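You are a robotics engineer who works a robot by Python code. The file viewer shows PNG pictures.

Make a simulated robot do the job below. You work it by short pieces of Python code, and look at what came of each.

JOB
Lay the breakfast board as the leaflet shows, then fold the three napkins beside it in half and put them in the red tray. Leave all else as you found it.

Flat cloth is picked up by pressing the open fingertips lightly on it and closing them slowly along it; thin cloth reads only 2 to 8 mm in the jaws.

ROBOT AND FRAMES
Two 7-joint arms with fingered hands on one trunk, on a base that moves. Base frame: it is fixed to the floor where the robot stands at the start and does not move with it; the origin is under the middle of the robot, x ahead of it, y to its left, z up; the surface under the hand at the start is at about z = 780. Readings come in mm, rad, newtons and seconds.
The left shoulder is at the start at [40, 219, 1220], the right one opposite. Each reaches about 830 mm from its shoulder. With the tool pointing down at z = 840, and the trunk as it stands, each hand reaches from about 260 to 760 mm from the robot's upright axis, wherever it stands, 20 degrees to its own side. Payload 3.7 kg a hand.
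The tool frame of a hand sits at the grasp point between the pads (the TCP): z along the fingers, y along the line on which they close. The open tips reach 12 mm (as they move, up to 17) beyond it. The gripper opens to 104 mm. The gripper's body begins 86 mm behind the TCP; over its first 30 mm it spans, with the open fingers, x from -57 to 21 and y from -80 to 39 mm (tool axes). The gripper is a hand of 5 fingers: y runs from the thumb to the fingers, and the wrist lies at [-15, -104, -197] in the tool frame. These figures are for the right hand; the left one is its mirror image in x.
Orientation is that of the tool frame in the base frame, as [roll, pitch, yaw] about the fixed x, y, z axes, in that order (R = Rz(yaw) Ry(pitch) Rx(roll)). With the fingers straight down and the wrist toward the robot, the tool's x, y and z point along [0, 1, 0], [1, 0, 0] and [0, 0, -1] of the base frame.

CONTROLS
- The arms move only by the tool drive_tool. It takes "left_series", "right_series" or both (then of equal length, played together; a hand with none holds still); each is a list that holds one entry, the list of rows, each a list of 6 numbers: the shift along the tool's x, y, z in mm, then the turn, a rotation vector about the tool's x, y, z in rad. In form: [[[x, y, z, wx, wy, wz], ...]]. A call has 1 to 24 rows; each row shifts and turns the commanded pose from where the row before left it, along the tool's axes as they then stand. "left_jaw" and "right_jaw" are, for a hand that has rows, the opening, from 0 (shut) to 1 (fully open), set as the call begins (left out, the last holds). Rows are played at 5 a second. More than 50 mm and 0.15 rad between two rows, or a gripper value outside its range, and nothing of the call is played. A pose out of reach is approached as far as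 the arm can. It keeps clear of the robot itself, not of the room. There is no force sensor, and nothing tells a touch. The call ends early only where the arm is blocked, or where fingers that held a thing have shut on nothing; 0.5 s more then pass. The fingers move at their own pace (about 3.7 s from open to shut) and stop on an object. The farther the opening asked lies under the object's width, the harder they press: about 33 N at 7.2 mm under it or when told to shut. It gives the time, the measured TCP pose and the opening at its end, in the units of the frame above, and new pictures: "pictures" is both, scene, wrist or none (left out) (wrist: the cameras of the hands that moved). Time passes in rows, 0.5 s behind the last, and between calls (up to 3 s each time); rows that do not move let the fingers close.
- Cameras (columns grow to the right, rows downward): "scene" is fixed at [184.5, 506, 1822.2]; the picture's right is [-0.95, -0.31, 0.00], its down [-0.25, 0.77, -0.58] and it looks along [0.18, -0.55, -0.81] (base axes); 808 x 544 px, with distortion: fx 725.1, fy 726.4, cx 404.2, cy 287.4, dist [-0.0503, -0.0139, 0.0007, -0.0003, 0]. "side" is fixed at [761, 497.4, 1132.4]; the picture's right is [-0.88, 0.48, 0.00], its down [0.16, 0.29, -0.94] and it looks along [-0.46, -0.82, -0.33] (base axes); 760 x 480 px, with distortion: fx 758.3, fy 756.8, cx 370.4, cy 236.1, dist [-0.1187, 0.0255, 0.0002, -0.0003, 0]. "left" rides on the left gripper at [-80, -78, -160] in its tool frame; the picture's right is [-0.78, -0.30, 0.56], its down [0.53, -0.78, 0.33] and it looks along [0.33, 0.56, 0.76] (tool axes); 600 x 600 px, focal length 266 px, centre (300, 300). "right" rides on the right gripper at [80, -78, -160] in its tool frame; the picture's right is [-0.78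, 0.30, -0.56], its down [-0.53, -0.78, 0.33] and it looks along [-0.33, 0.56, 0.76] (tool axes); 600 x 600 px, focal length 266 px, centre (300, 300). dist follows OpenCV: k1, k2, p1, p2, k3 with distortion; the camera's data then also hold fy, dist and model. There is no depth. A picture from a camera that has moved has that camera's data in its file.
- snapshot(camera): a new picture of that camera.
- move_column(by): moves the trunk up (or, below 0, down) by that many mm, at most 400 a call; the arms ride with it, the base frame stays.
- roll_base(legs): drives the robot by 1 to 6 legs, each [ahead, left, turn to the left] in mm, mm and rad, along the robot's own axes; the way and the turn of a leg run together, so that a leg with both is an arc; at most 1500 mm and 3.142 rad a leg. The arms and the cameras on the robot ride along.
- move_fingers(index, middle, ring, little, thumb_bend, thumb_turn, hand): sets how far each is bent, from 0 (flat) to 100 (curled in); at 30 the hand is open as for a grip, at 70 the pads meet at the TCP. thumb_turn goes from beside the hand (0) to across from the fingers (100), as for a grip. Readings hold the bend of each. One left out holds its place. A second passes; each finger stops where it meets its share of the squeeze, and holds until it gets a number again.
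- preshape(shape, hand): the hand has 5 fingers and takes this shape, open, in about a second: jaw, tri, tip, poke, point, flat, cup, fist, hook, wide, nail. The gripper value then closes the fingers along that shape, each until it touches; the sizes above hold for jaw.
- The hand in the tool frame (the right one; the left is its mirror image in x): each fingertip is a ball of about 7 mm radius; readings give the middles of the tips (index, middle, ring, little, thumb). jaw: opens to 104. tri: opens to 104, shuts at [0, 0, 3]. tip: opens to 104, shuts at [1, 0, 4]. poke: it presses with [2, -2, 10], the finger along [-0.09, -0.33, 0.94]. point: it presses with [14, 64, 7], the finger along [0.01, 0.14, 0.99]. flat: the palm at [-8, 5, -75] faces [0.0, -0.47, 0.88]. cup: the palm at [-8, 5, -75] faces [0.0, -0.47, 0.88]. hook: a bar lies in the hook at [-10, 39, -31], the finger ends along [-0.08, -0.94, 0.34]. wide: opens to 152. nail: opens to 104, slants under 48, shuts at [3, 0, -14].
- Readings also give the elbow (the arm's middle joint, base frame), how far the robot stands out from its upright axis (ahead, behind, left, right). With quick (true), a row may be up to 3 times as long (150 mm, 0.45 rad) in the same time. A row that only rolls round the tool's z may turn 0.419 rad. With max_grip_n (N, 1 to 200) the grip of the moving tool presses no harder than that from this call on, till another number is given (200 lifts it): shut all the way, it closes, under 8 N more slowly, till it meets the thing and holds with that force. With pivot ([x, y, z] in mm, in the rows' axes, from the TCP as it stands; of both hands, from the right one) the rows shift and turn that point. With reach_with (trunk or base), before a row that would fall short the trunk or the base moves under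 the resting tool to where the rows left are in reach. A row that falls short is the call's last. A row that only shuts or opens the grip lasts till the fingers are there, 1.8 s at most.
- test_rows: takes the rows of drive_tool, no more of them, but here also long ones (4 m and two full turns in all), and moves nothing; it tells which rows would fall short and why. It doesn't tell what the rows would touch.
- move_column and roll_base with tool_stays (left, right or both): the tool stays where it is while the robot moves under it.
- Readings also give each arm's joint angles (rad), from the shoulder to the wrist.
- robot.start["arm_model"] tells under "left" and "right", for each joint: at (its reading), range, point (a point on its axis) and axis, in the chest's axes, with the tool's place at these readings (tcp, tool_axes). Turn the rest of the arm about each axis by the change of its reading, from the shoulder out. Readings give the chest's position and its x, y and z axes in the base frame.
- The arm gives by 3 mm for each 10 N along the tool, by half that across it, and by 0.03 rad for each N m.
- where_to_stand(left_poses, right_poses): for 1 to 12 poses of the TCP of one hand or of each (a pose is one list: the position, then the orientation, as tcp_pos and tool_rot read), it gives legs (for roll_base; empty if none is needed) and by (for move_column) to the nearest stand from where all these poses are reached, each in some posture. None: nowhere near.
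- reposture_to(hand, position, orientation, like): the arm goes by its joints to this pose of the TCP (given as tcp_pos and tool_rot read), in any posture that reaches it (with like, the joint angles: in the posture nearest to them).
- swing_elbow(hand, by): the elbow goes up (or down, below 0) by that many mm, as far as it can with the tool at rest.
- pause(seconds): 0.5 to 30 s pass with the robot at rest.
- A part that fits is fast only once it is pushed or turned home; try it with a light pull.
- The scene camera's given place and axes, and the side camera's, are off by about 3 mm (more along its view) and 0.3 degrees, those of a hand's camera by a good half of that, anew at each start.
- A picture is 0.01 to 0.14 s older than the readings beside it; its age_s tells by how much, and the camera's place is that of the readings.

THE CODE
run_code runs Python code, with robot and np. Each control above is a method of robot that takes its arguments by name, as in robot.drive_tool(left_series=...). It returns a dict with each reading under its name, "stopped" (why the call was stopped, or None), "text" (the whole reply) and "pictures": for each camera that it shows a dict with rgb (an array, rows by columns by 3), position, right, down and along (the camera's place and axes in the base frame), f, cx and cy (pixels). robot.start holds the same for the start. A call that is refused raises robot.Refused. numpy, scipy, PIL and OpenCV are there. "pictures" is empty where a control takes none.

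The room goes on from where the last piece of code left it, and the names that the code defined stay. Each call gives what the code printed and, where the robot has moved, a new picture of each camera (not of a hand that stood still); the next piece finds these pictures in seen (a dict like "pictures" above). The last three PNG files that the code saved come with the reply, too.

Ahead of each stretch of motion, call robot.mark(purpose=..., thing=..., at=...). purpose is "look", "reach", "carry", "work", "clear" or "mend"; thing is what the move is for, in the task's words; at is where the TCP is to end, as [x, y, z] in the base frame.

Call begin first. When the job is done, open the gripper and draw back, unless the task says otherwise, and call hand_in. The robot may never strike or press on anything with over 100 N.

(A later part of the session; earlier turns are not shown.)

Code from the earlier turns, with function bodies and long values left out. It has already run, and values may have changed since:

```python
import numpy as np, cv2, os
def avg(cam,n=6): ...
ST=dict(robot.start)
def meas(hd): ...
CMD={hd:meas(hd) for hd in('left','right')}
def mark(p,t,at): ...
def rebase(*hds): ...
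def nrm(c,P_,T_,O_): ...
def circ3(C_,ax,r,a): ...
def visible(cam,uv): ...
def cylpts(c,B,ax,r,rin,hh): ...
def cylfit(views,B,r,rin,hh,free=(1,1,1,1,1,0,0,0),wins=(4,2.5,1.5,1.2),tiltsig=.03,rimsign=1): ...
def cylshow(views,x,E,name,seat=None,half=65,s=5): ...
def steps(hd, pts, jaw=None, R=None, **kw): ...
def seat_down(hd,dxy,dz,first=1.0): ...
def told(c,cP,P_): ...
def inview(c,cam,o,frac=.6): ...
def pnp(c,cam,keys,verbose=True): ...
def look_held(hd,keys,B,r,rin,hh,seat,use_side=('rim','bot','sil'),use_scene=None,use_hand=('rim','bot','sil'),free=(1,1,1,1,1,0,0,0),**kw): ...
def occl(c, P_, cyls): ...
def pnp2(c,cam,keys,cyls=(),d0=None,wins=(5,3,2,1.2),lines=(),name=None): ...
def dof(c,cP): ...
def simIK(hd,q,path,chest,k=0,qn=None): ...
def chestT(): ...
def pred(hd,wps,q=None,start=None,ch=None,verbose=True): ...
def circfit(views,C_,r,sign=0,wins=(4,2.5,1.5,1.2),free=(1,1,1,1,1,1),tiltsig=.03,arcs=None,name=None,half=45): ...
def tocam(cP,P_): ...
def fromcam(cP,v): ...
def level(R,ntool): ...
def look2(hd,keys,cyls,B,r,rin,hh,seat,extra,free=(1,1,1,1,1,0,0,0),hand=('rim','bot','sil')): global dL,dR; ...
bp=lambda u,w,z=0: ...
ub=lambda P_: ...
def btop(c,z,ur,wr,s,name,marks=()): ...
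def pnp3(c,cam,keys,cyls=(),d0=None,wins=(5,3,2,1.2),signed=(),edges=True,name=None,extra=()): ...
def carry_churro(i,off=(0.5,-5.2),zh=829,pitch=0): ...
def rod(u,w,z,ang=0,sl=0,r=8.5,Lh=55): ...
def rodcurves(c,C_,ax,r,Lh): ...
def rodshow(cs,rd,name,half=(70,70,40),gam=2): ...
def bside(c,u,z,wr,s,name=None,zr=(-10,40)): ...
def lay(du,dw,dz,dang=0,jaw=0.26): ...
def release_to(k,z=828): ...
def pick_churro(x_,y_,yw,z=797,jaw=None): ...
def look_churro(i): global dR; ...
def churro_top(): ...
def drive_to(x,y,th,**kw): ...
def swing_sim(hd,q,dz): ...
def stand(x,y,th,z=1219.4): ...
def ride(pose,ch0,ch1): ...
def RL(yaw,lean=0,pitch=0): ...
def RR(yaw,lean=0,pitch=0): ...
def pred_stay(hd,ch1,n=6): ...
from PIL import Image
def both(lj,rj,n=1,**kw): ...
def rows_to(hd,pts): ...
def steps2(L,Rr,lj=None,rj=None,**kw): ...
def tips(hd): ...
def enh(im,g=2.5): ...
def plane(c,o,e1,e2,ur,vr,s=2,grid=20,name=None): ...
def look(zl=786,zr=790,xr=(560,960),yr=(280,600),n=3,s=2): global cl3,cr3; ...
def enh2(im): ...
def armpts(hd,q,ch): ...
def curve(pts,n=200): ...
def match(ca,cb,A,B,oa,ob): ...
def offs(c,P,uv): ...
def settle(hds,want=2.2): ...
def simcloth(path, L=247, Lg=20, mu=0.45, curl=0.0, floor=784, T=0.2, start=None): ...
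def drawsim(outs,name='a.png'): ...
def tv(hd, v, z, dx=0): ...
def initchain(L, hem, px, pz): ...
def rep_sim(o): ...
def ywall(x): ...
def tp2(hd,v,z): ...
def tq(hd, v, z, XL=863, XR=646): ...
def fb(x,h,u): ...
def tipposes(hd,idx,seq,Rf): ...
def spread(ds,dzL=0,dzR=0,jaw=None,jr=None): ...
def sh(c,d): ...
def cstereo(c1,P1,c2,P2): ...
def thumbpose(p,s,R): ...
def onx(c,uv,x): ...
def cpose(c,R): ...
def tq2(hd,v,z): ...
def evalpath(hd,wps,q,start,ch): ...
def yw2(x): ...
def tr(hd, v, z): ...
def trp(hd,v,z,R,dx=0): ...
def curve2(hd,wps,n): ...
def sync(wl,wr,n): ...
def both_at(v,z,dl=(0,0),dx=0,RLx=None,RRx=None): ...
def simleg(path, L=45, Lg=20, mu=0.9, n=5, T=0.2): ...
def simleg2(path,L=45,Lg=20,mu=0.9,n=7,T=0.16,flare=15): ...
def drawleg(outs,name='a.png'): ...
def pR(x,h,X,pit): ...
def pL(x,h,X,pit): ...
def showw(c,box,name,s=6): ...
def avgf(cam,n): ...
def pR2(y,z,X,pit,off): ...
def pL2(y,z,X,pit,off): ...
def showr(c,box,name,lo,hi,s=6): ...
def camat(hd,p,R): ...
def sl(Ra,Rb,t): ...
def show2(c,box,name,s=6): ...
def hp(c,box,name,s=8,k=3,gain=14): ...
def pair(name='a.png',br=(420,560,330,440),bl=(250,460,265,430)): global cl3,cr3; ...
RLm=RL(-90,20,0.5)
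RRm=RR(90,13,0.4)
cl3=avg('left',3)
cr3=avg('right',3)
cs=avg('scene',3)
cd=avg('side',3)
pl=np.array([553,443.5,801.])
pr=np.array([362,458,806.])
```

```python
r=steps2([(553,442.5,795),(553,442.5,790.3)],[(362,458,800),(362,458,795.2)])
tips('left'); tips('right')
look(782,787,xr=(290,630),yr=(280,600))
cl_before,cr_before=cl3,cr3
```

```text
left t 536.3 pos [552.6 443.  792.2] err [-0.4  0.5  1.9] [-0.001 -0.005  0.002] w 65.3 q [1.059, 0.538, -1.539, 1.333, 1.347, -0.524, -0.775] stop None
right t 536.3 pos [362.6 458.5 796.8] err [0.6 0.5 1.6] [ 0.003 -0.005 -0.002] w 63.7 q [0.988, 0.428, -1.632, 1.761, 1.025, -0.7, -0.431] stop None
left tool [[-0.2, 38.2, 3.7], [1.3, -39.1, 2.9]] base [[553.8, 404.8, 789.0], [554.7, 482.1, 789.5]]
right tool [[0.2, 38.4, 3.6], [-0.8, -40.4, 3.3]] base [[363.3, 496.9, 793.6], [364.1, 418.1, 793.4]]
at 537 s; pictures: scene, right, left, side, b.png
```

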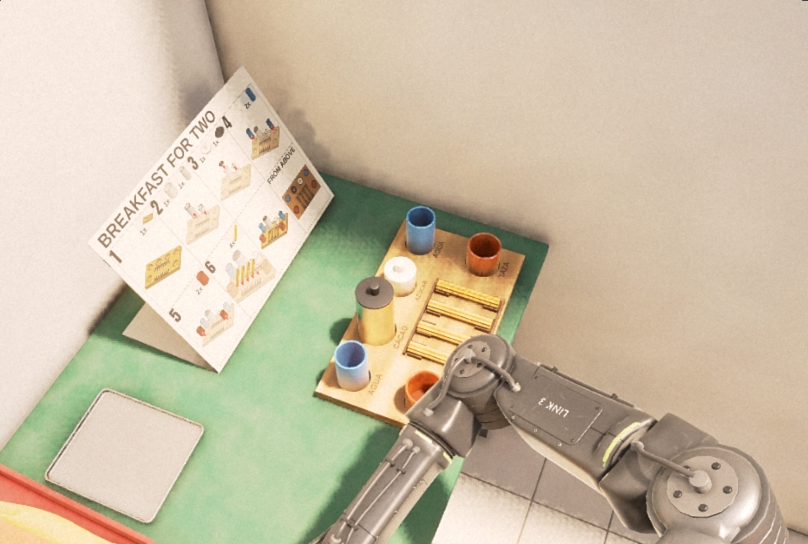

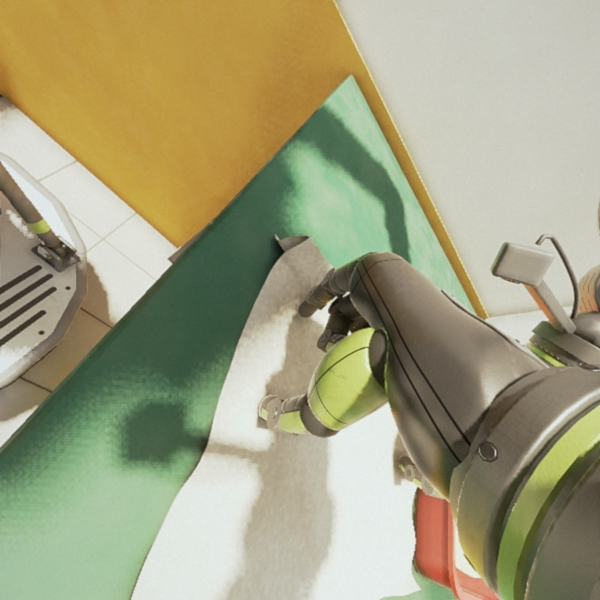

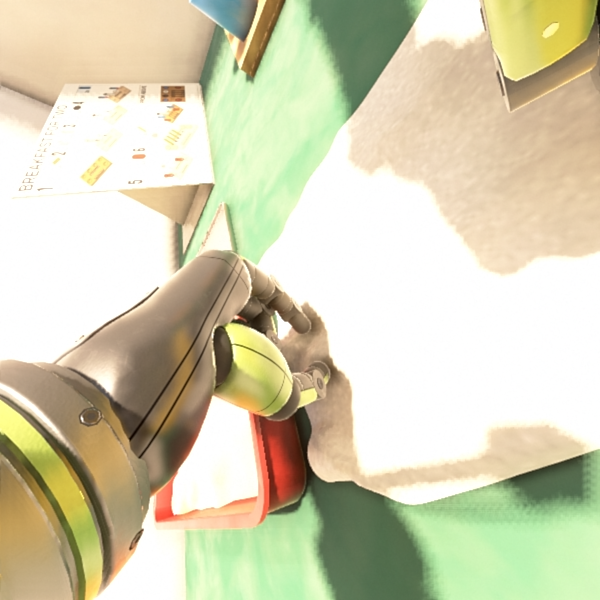

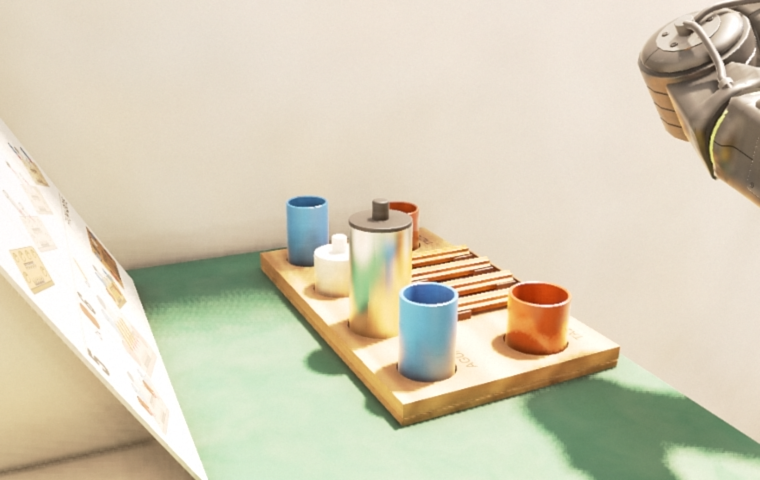

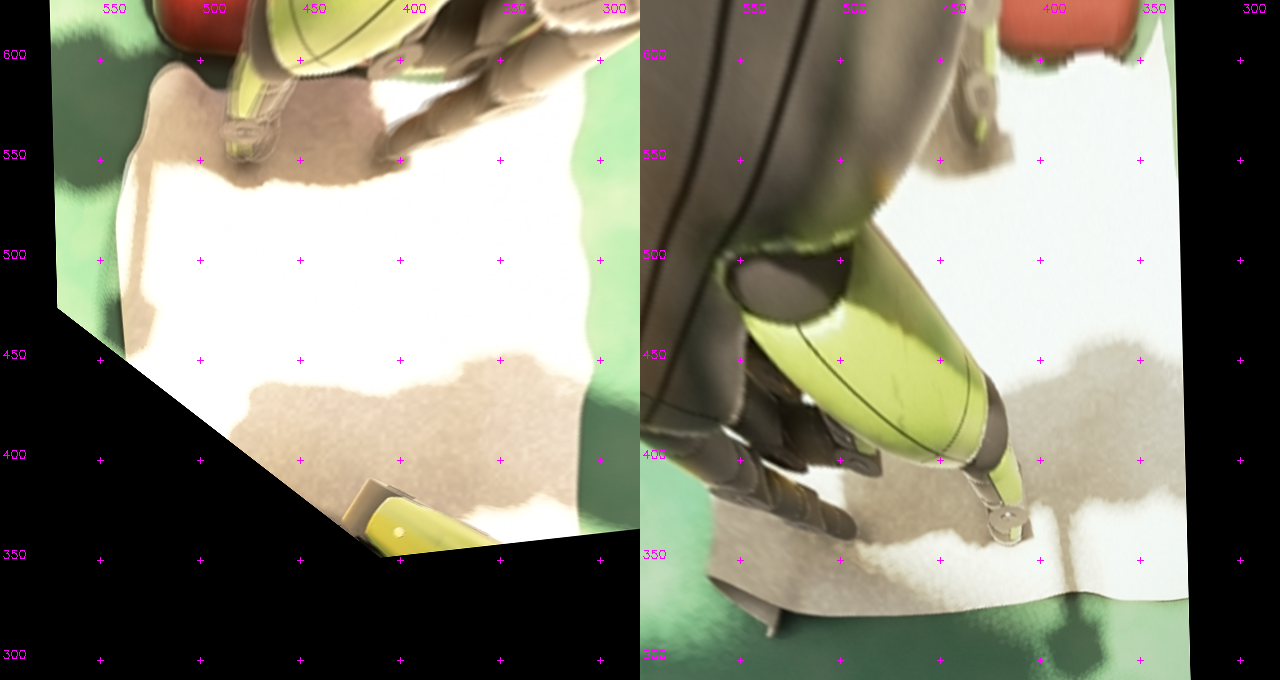

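```python
r=robot.snapshot(camera='left'); print(r['text'][:1500])
look(782,787,xr=(290,630),yr=(280,600))
```

```text
taken
at 537 s; pictures: b.png
```

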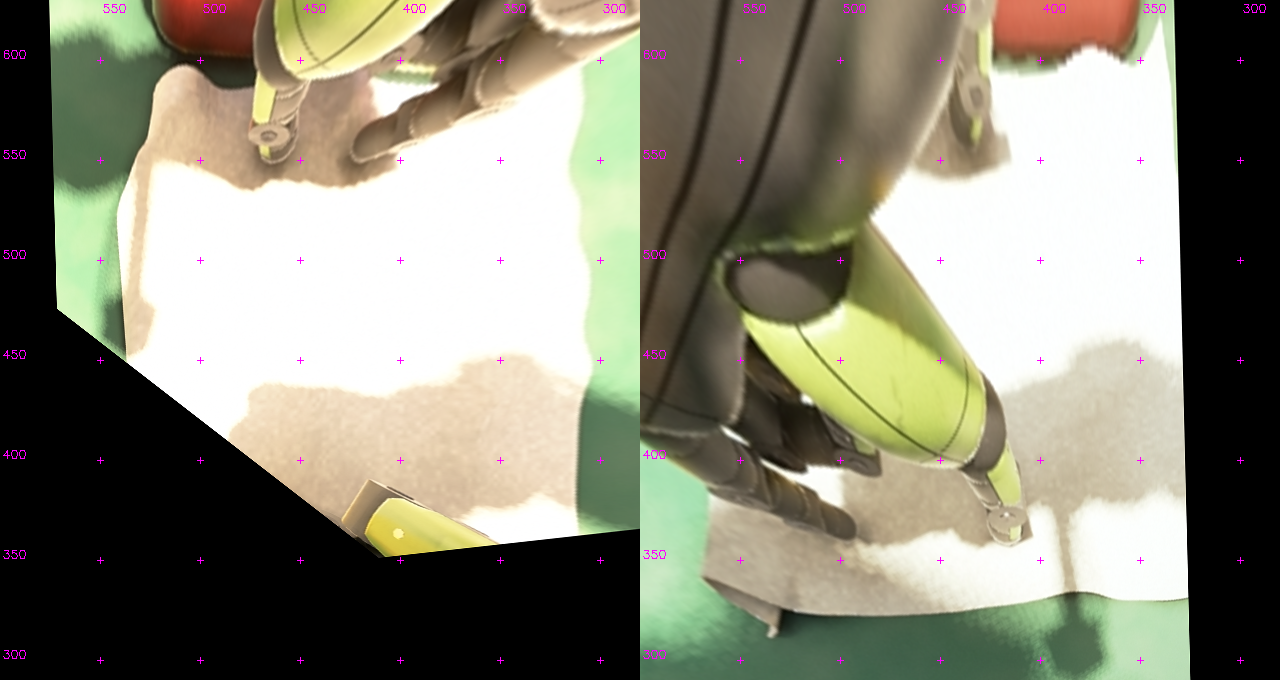

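```python
pl=(553,443,800.); pr=(362,458,805.)
r=steps2([pl],[pr])
r=steps2([pl]*7,[pr]*7,lj=0.68,rj=0.68)
print(ST['left_width'],ST['right_width'])
r=steps2([(553,442.5,794),(553,442.5,790.2)],[(362,458,799),(362,458,794.9)])
tips('left'); tips('right')
a=tuple(CMD['left'][0]); b=tuple(CMD['right'][0])
r=steps2([a]*12,[b]*12,lj=0,rj=0,max_grip_n=6)
tips('left'); tips('right')
look(782,787,xr=(290,630),yr=(280,600))
```

```text
left t 537.8 pos [553.5 445.1 798.6] err [ 0.5  2.1 -1.4] [ 0.002 -0.004  0.001] w 48.9 q [1.07, 0.55, -1.538, 1.358, 1.333, -0.541, -0.754] stop None
right t 537.8 pos [362.1 458.3 803.2] err [ 0.1  0.3 -1.8] [-0.003 -0.    -0.002] w 49.4 q [0.998, 0.431, -1.627, 1.782, 1.023, -0.724, -0.414] stop None
left t 539.5 pos [553.4 445.  798.6] err [ 0.4  2.  -1.4] [ 0.003 -0.003  0.002] w 69.3 q [1.07, 0.55, -1.538, 1.358, 1.335, -0.541, -0.754] stop None
right t 539.5 pos [362.3 458.  803.3] err [ 0.3  0.  -1.7] [-0.003 -0.    -0.002] w 70.3 q [1.0, 0.431, -1.627, 1.782, 1.025, -0.723, -0.415] stop None
69.3 70.3
left t 540.4 pos [552.9 444.  791.4] err [-0.1  1.5  1.2] [-0.    -0.005  0.002] w 68.9 q [1.056, 0.538, -1.536, 1.332, 1.346, -0.525, -0.778] stop None
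right t 540.4 pos [362.7 458.8 796.3] err [0.7 0.8 1.4] [ 0.001 -0.003 -0.002] w 69.5 q [0.986, 0.426, -1.63, 1.759, 1.025, -0.703, -0.433] stop None
left tool [[0.7, 41.7, 4.2], [0.3, -43.9, 3.0]] base [[555.1, 402.3, 788.1], [554.1, 487.9, 788.3]]
right tool [[-0.3, 41.8, 3.8], [-0.5, -43.4, 3.8]] base [[363.9, 500.6, 793.0], [364.0, 415.4, 792.4]]
left t 544.9 pos [554.2 442.6 791.4] err [1.2 0.1 1.2] [ 0.002 -0.004  0.001] w 14.0 q [1.058, 0.534, -1.536, 1.332, 1.342, -0.531, -0.773] stop stopped in row 9 (left hand): the held thing left the tool; the commanded pose is now the measured one
right t 544.9 pos [363.2 459.2 796.1] err [1.2 1.2 1.2] [ 0.003 -0.002 -0.   ] w 9.8 q [0.988, 0.426, -1.63, 1.759, 1.026, -0.703, -0.433] stop stopped in row 9 (left hand): the held thing left the tool; the commanded pose is now the measured one
time: 544.9
left_tcp_pos: [554.2, 442.6, 791.4]
left_tool_rot: [3.134, -0.353, 0.004]
left_width: 14.0
left_shape: tip
left_bend: [71.0, 100.0, 100.0, 100.0, 64.0, 100.0]
left_fingertips: [[-2.6, 5.5, 2.2], [9.2, -1.7, -58.2], [25.2, -3.7, -65.3], [36.9, -6.7, -69.4], [-0.3, -8.8, 1.4]]
left_joint angles: [1.058, 0.534, -1.536, 1.332, 1.342, -0.531, -0.773]
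left_elbow: [337.0, 774.0, 1081.9]
right_tcp_pos: [363.2, 459.2, 796.1]
right_tool_rot: [3.131, 0.229, 3.139]
right_width: 9.8
right_shape: tip
right_bend: [71.0, 100.0, 100.0, 100.0, 67.0, 100.0]
right_fingertips: [[2.4, 5.1, 2.4], [-9.0, -2.0, -58.7], [-24.3, -4.3, -65.2], [-37.3, -4.2, -70.0], [-0.3, -6.5, 0.6]]
right_joint angles: [0.988, 0.426, -1.63, 1.759, 1.026, -0.703, -0.433]
right_elbow: [221.0, 88.1, 1054.9]
left joints allow a turn about the tool's z of: [2.269, -1.222]
right joints allow a turn about the tool's z of: [2.269, -3.142]
trunk travel left (down, up): [-457.0, 15.0]
robot x, y, heading: [-5.7, 463.6, -0.172]
stands out: [600.0, 300.0, 430.0, 400.0]
chest position: [-3.2, 463.1, 1219.6]
chest axes: [[0.9858, -0.168, -0.0029], [0.168, 0.9858, -0.0001], [0.0028, -0.0004, 1.0]]
stopped in row 9 (left hand): the held thing left the tool; the commanded pose is now the measured one
left tool [[-2.6, 5.5, 2.2], [-0.3, -8.8, 1.4]] base [[552.5, 437.1, 788.5], [554.4, 451.4, 789.9]]
right tool [[2.4, 5.1, 2.4], [-0.3, -6.5, 0.6]] base [[361.4, 464.3, 793.3], [363.6, 452.7, 795.5]]
at 545 s; pictures: scene, right, left, side, b.png
```

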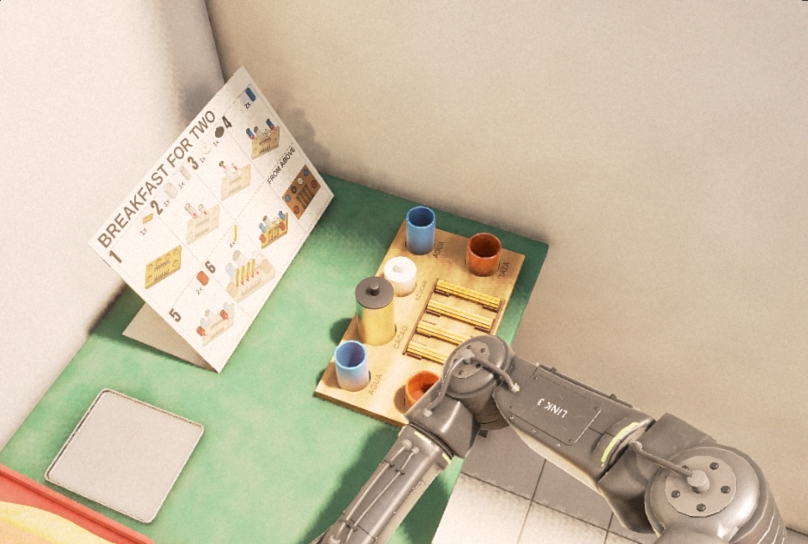

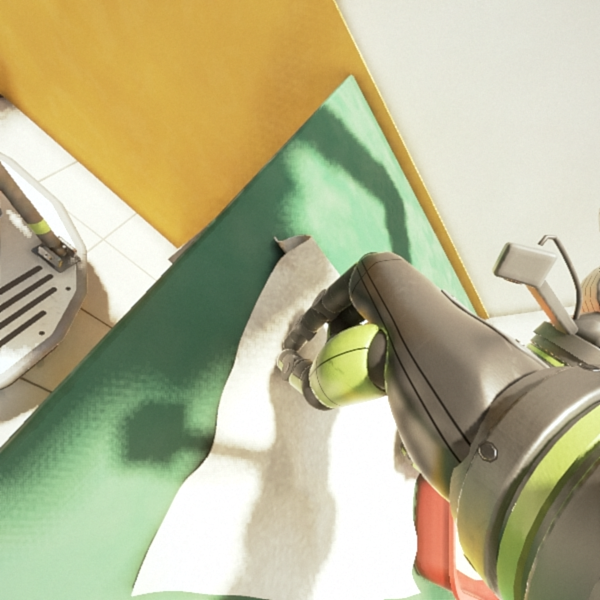

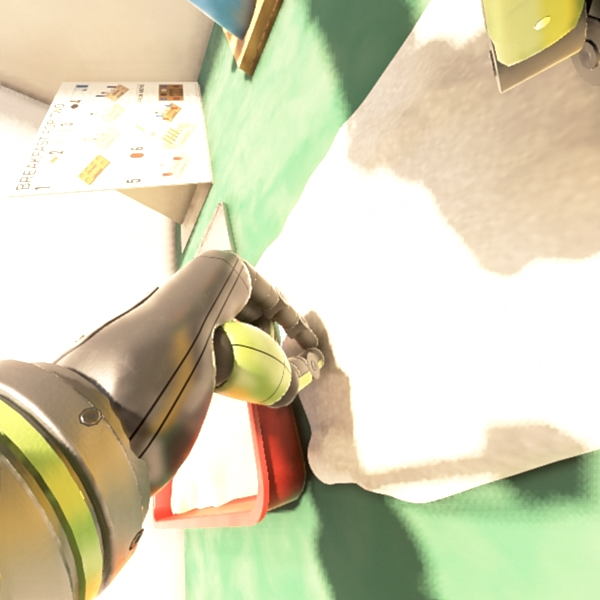

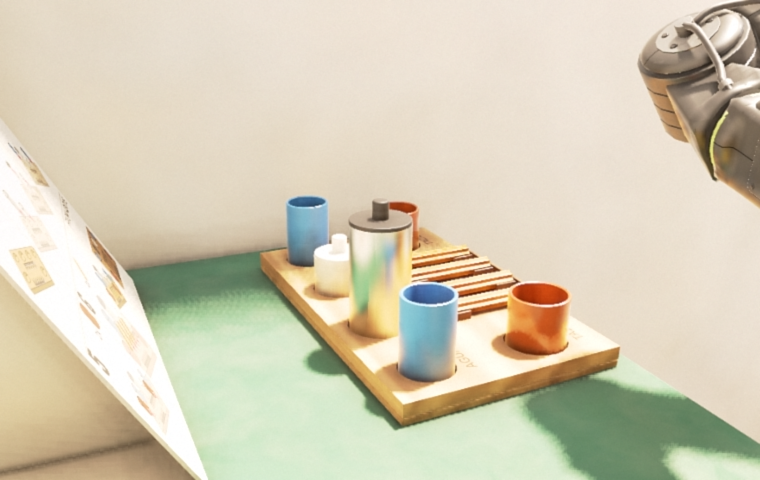

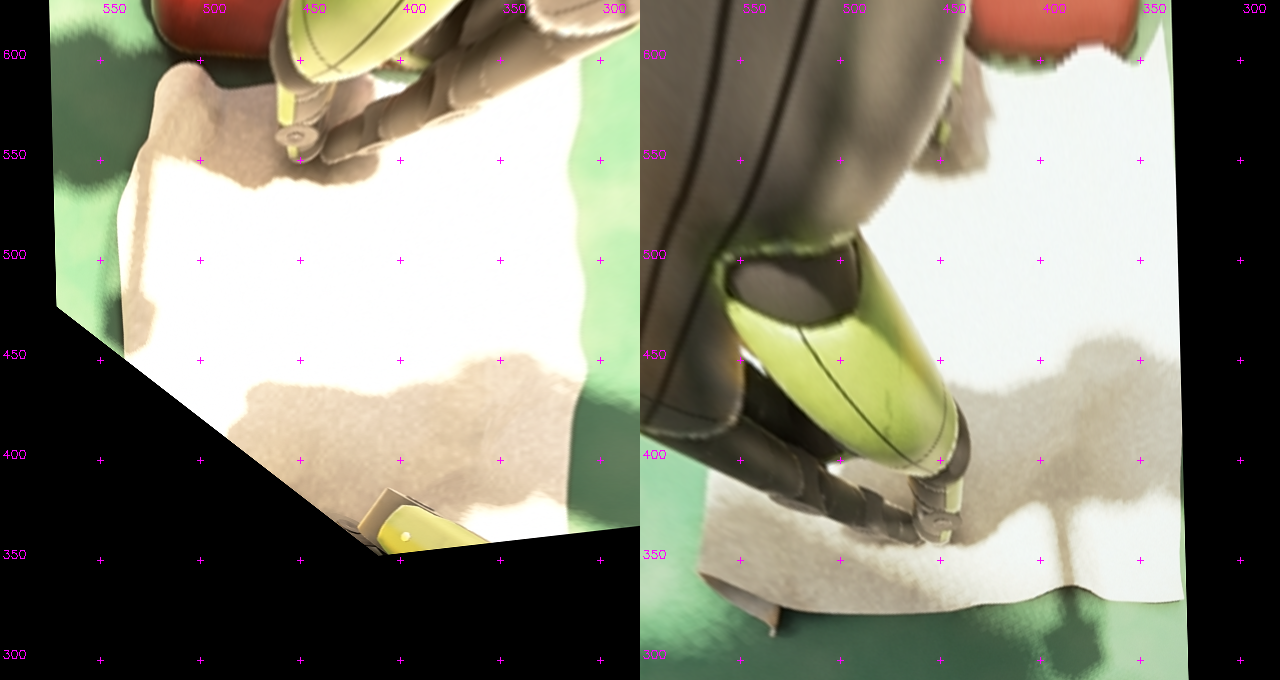

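```python
rebase()
pl=(555,444,802.); pr=(358,459,807.)
r=steps2([(pl,RLm)],[(pr,RRm)])
r=steps2([(pl,RLm)]*9,[(pr,RRm)]*9,lj=0.66,rj=0.66,max_grip_n=7.5)
r=steps2([(555,443,798),(555,443,795)],[(358,459,803),(358,459,800)])
r=steps2([(555,442.5,791),(555,442.5,788.5)],[(358,458.5,796),(358,458.5,793.3)])
tips('left'); tips('right')
print(ST['left_width'],ST['right_width'])
```

```text
left t 546.5 pos [555.  445.1 801.4] err [ 0.   1.1 -0.6] [ 0.003 -0.004  0.002] w 0.0 q [1.073, 0.55, -1.531, 1.358, 1.339, -0.55, -0.759] stop None
right t 546.5 pos [357.6 459.2 806.4] err [-0.4  0.2 -0.6] [ 0.001 -0.002  0.   ] w 0.0 q [0.995, 0.438, -1.621, 1.805, 1.009, -0.731, -0.4] stop None
left t 549.2 pos [554.9 444.9 801.2] err [-0.1  0.9 -0.8] [ 0.003 -0.004  0.002] w 70.9 q [1.072, 0.55, -1.531, 1.358, 1.339, -0.548, -0.759] stop None
right t 549.2 pos [357.7 459.3 806.4] err [-0.3  0.3 -0.6] [ 0.001 -0.002  0.   ] w 68.8 q [0.995, 0.438, -1.621, 1.805, 1.009, -0.73, -0.4] stop None
left t 550.0 pos [554.3 444.3 794.2] err [-0.7  1.3 -0.8] [ 0.003 -0.004  0.002] w 70.9 q [1.061, 0.541, -1.531, 1.34, 1.34, -0.539, -0.771] stop None
right t 550.0 pos [357.9 459.9 800.1] err [-0.1  0.9  0.1] [ 0.003 -0.002 -0.   ] w 68.8 q [0.984, 0.433, -1.627, 1.787, 1.005, -0.717, -0.408] stop None
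left t 550.9 pos [555.2 442.6 791.6] err [0.2 0.1 3.1] [-0.    -0.007  0.002] w 66.3 q [1.054, 0.529, -1.527, 1.319, 1.349, -0.532, -0.789] stop None
right t 550.9 pos [357.7 459.8 796.4] err [-0.3  1.3  3.1] [ 0.005 -0.004 -0.001] w 68.6 q [0.977, 0.431, -1.628, 1.773, 1.007, -0.707, -0.421] stop None
left tool [[0.3, 39.1, 3.8], [1.7, -40.7, 2.5]] base [[556.9, 403.5, 788.5], [557.6, 483.3, 789.5]]
right tool [[0.1, 41.5, 3.9], [-0.9, -43.1, 2.9]] base [[358.5, 501.3, 793.1], [359.2, 416.7, 793.3]]
66.3 68.6
at 551 s; pictures: scene, right, left, side
```

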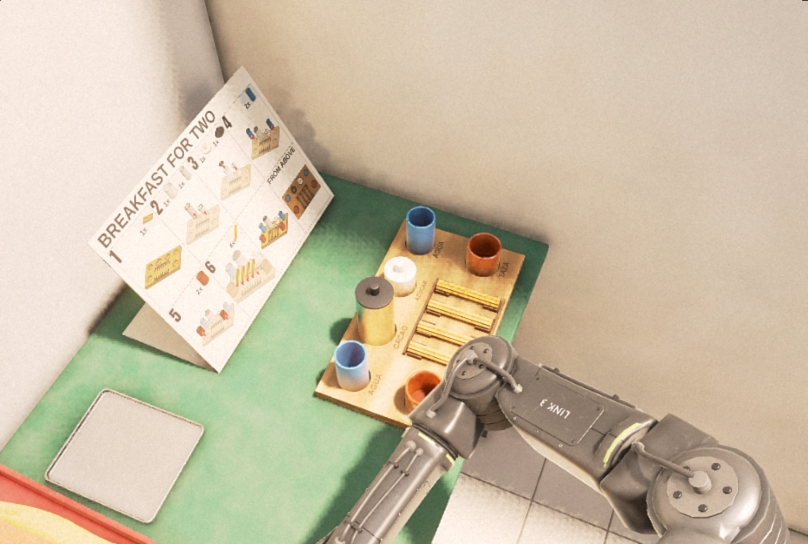

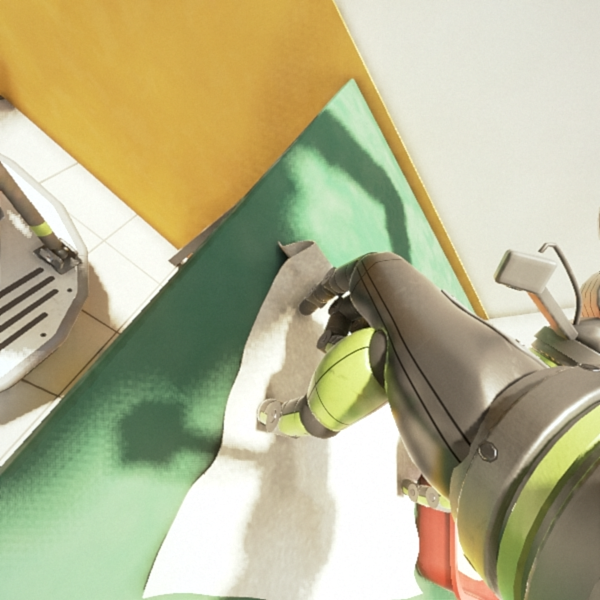

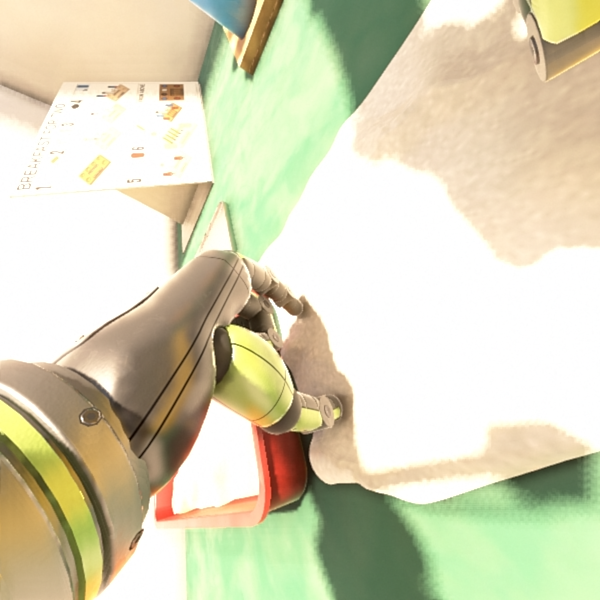

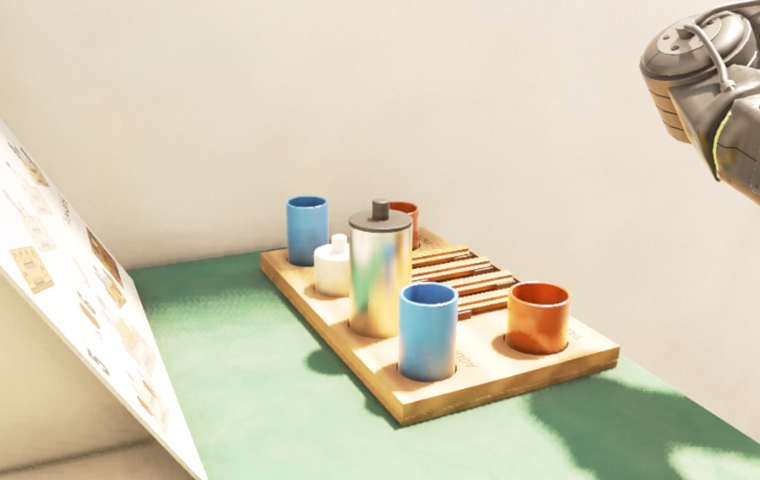

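```python
a=tuple(CMD['left'][0]); b=tuple(CMD['right'][0])
r=steps2([a]*8,[b]*8,lj=0,rj=0,max_grip_n=7.5)
tips('left'); tips('right')
look(782,787,xr=(290,630),yr=(280,600))
```

```text
left t 554.1 pos [555.  440.5 791.5] err [ 0. -2.  3.] [-0.003 -0.007  0.001] w 10.7 q [1.052, 0.529, -1.527, 1.321, 1.349, -0.529, -0.789] stop None
right t 554.1 pos [358.3 457.8 795.9] err [ 0.3 -0.7  2.6] [-0.001 -0.004 -0.002] w 18.5 q [0.977, 0.431, -1.628, 1.775, 1.004, -0.712, -0.417] stop None
left tool [[-2.0, 7.0, 1.6], [-1.2, -4.8, 0.4]] base [[553.7, 433.5, 789.4], [554.0, 445.3, 790.7]]
right tool [[1.7, 6.5, 0.5], [-0.2, -14.3, 0.7]] base [[356.8, 464.3, 795.1], [358.6, 443.5, 795.2]]
at 554 s; pictures: scene, right, left, side, b.png
```

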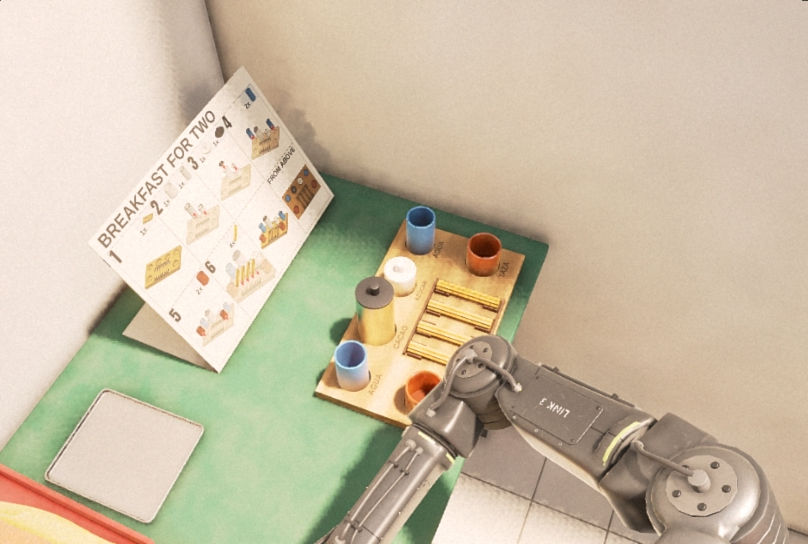

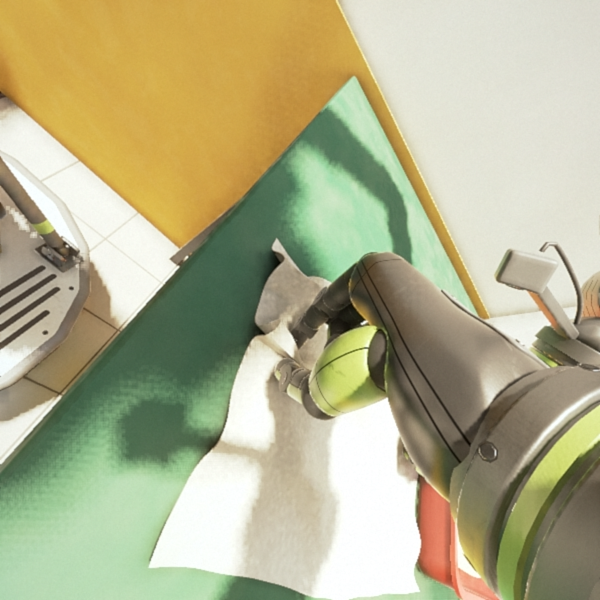

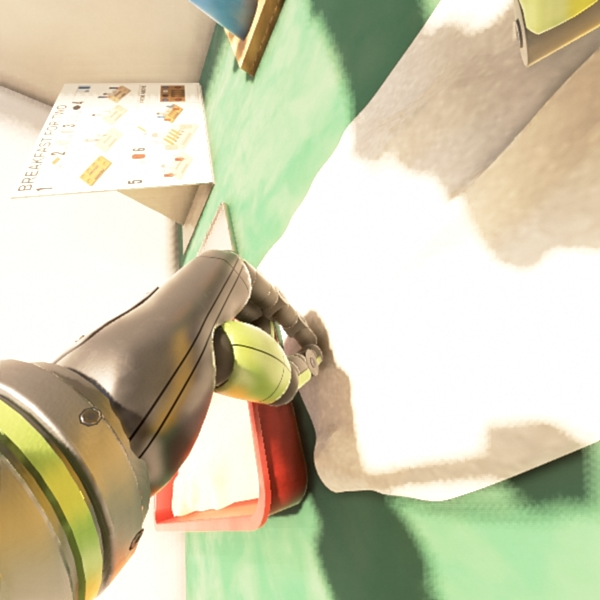

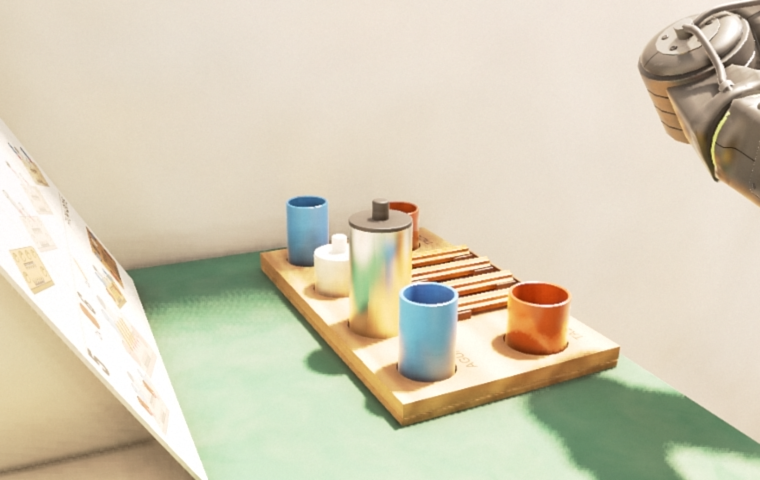

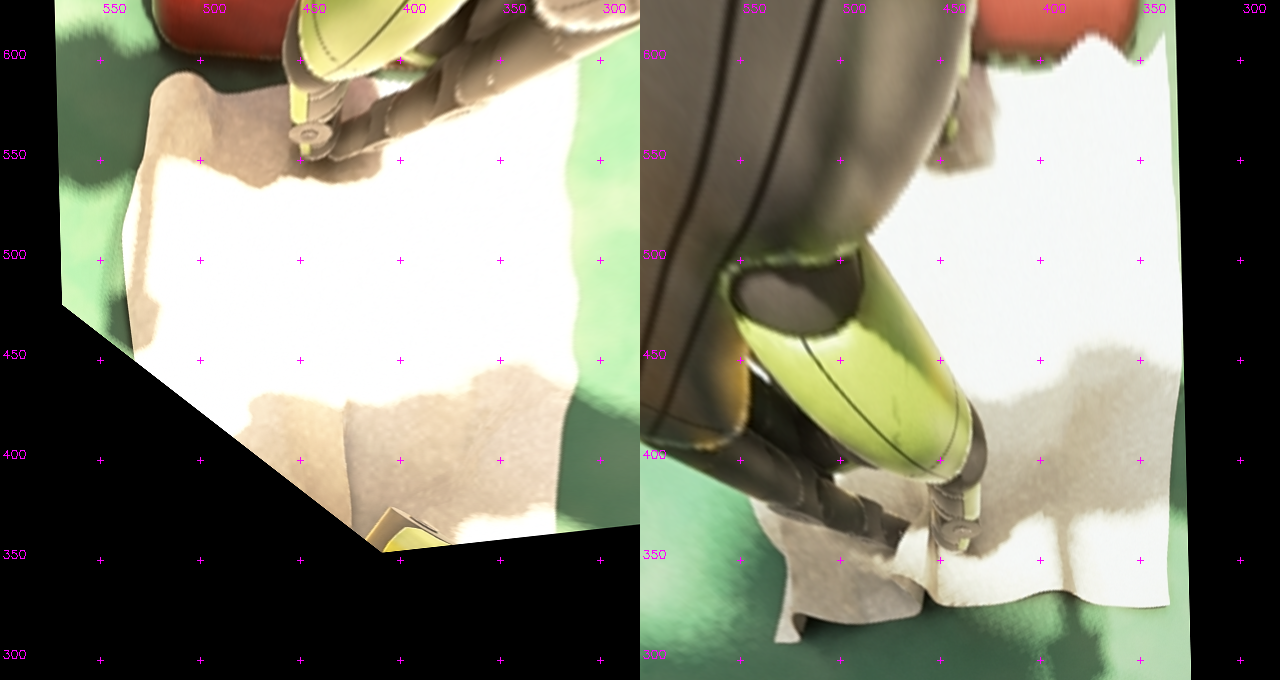

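```python
r=steps2([(555,442,800)]+[(555,442,812)]*4,[(358,458,796),(358,458,798),(358,458,799),(358,458,799),(358,458,799)],lj=0.55,rj=0,max_grip_n=6)
tips('right'); print(ST['left_width'],ST['right_width'])
r=steps2([(555,442,818)]*4,[(358,458,806),(358,458,818),(358,458,832),(358,458,842)])
tips('right'); print(ST['left_width'],ST['right_width'])
look(782,787,xr=(290,630),yr=(280,600))
```

```text
left t 555.6 pos [555.  442.9 811.7] err [ 0.   0.9 -0.3] [ 0.003 -0.003  0.001] w 57.5 q [1.084, 0.555, -1.518, 1.381, 1.325, -0.572, -0.735] stop None
right t 555.6 pos [357.9 458.7 799.2] err [-0.1  0.7  0.2] [ 0.001 -0.002  0.   ] w 7.9 q [0.983, 0.436, -1.625, 1.787, 1.007, -0.716, -0.414] stop None
right tool [[2.1, 5.8, 2.8], [-0.8, -11.0, 2.0]] base [[356.5, 464.5, 796.0], [359.1, 447.7, 797.3]]
57.5 7.9
left t 556.8 pos [554.9 442.8 817.3] err [-0.1  0.8 -0.7] [ 0.003 -0.003  0.001] w 57.5 q [1.093, 0.56, -1.515, 1.393, 1.321, -0.583, -0.724] stop None
right t 556.8 pos [357.5 458.6 842.1] err [-0.5  0.6  0.1] [ 0.001 -0.002  0.   ] w 5.5 q [1.045, 0.457, -1.585, 1.885, 1.038, -0.799, -0.36] stop None
right tool [[2.6, 4.9, 3.4], [0.1, -10.2, 1.9]] base [[355.7, 463.5, 838.2], [357.8, 448.4, 840.1]]
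57.5 5.5
at 557 s; pictures: scene, right, left, side, b.png
```

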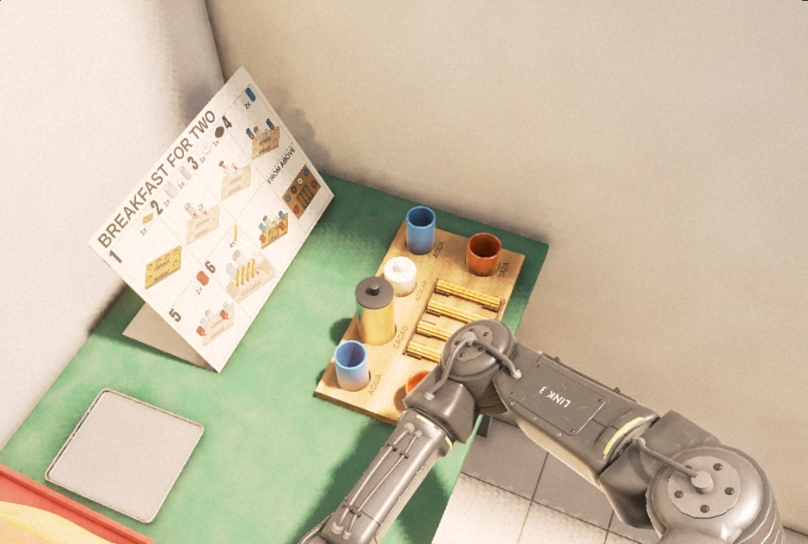

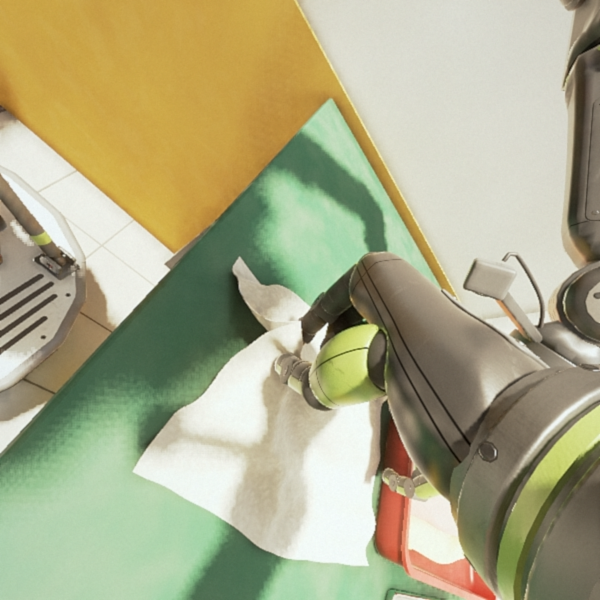

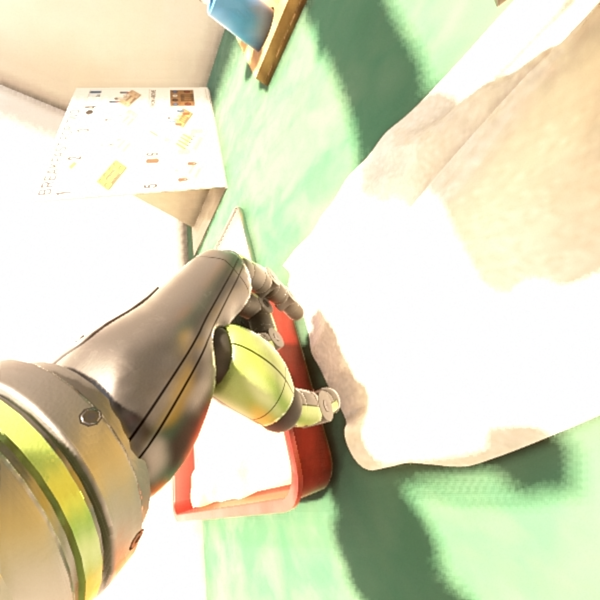

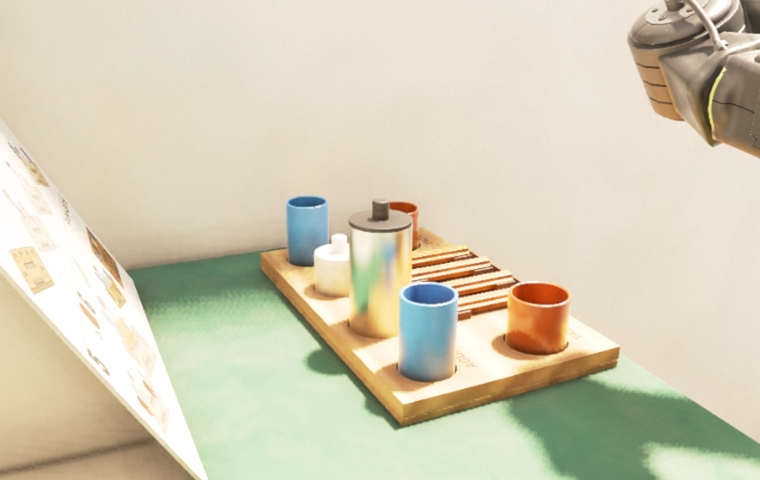

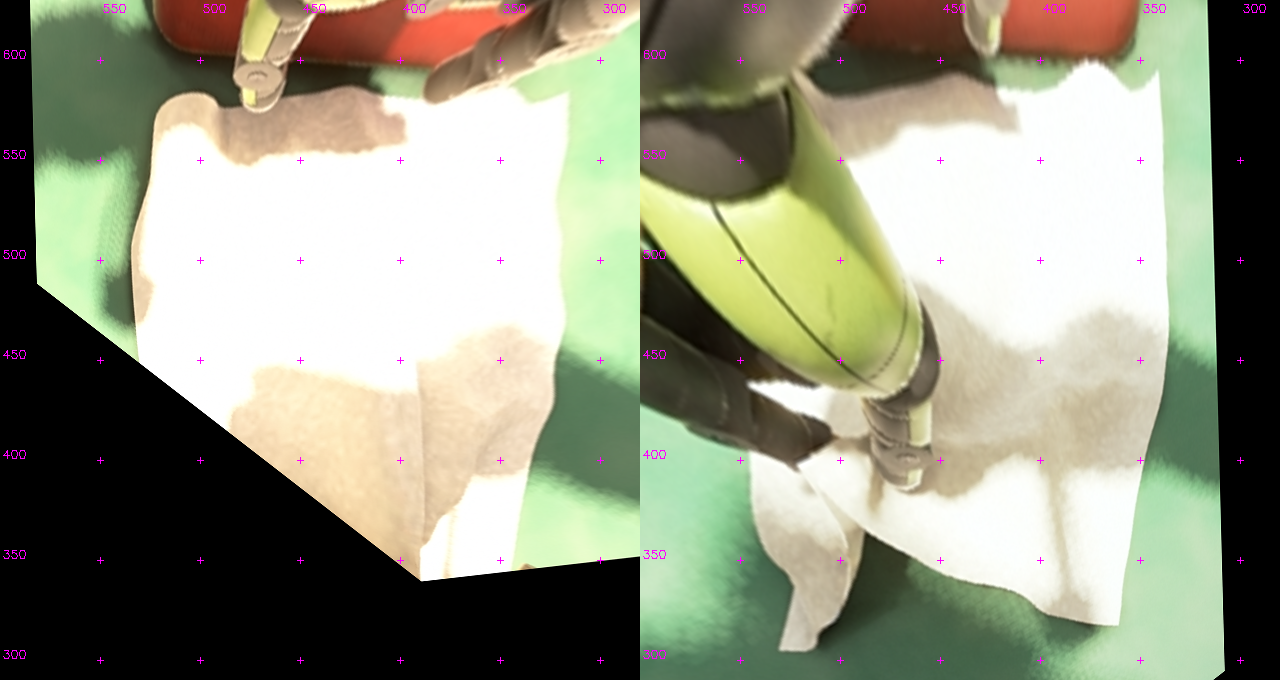

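```python
print(cl3['position'],cr3['position'])
show2(cl3,(260,220,440,490),'a.png',5)
show2(cr3,(330,370,450,590),'c.png',6)
```

```text
[424.6 520.2 939.3] [243.6 379.8 978.9]
at 557 s; pictures: a.png, c.png
```

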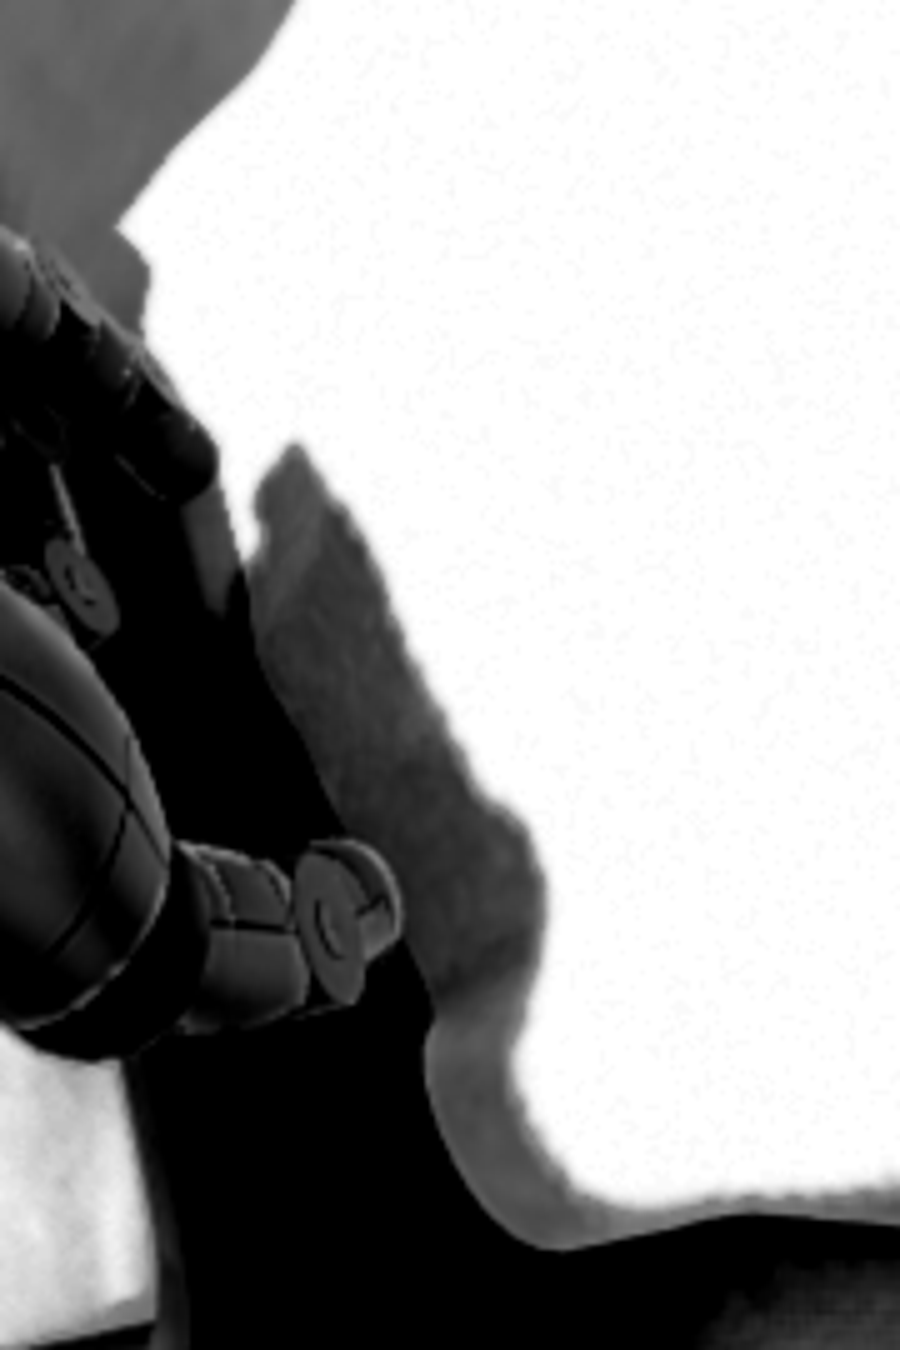

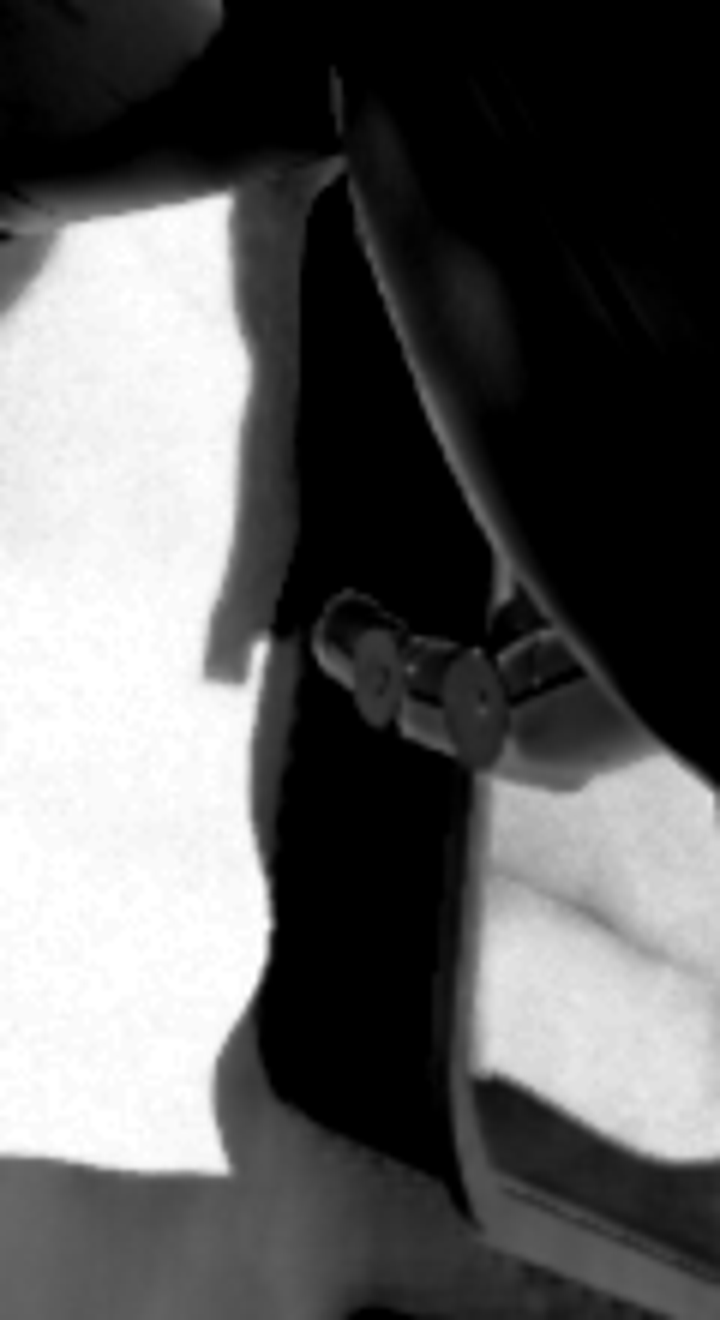

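```python
mark('mend','white napkin',(546,451,790))
cl_b,cr_b=cl3,cr3
r=steps2([(551,446,810),(547,450,802),(546,450,796),(546,450,791),(546,450,788.8)],None,lj=0.53)
tips('left'); print(ST['left_width'])
a=tuple(CMD['left'][0])
r=steps2([a]*6,None,lj=0,max_grip_n=7.5)
tips('left')
look(782,787,xr=(290,630),yr=(280,600))
```

```text
left t 558.3 pos [545.6 450.5 791.8] err [-0.4  0.5  3. ] [-0.    -0.007  0.004] w 54.0 q [1.038, 0.569, -1.522, 1.381, 1.299, -0.532, -0.742] stop None
left tool [[0.2, 34.2, 4.0], [-0.3, -35.5, 2.4]] base [[547.3, 416.3, 788.4], [546.0, 486.0, 789.1]]
54.0
left t 562.4 pos [545.7 449.1 791.1] err [-0.3 -0.9  2.3] [-0.003 -0.005  0.002] w 20.9 q [1.037, 0.567, -1.522, 1.379, 1.302, -0.529, -0.747] stop None
left tool [[-0.7, 12.8, 2.3], [-0.2, -6.6, -0.5]] base [[545.9, 436.3, 788.9], [545.3, 455.7, 791.4]]
at 563 s; pictures: scene, left, side, b.png
```

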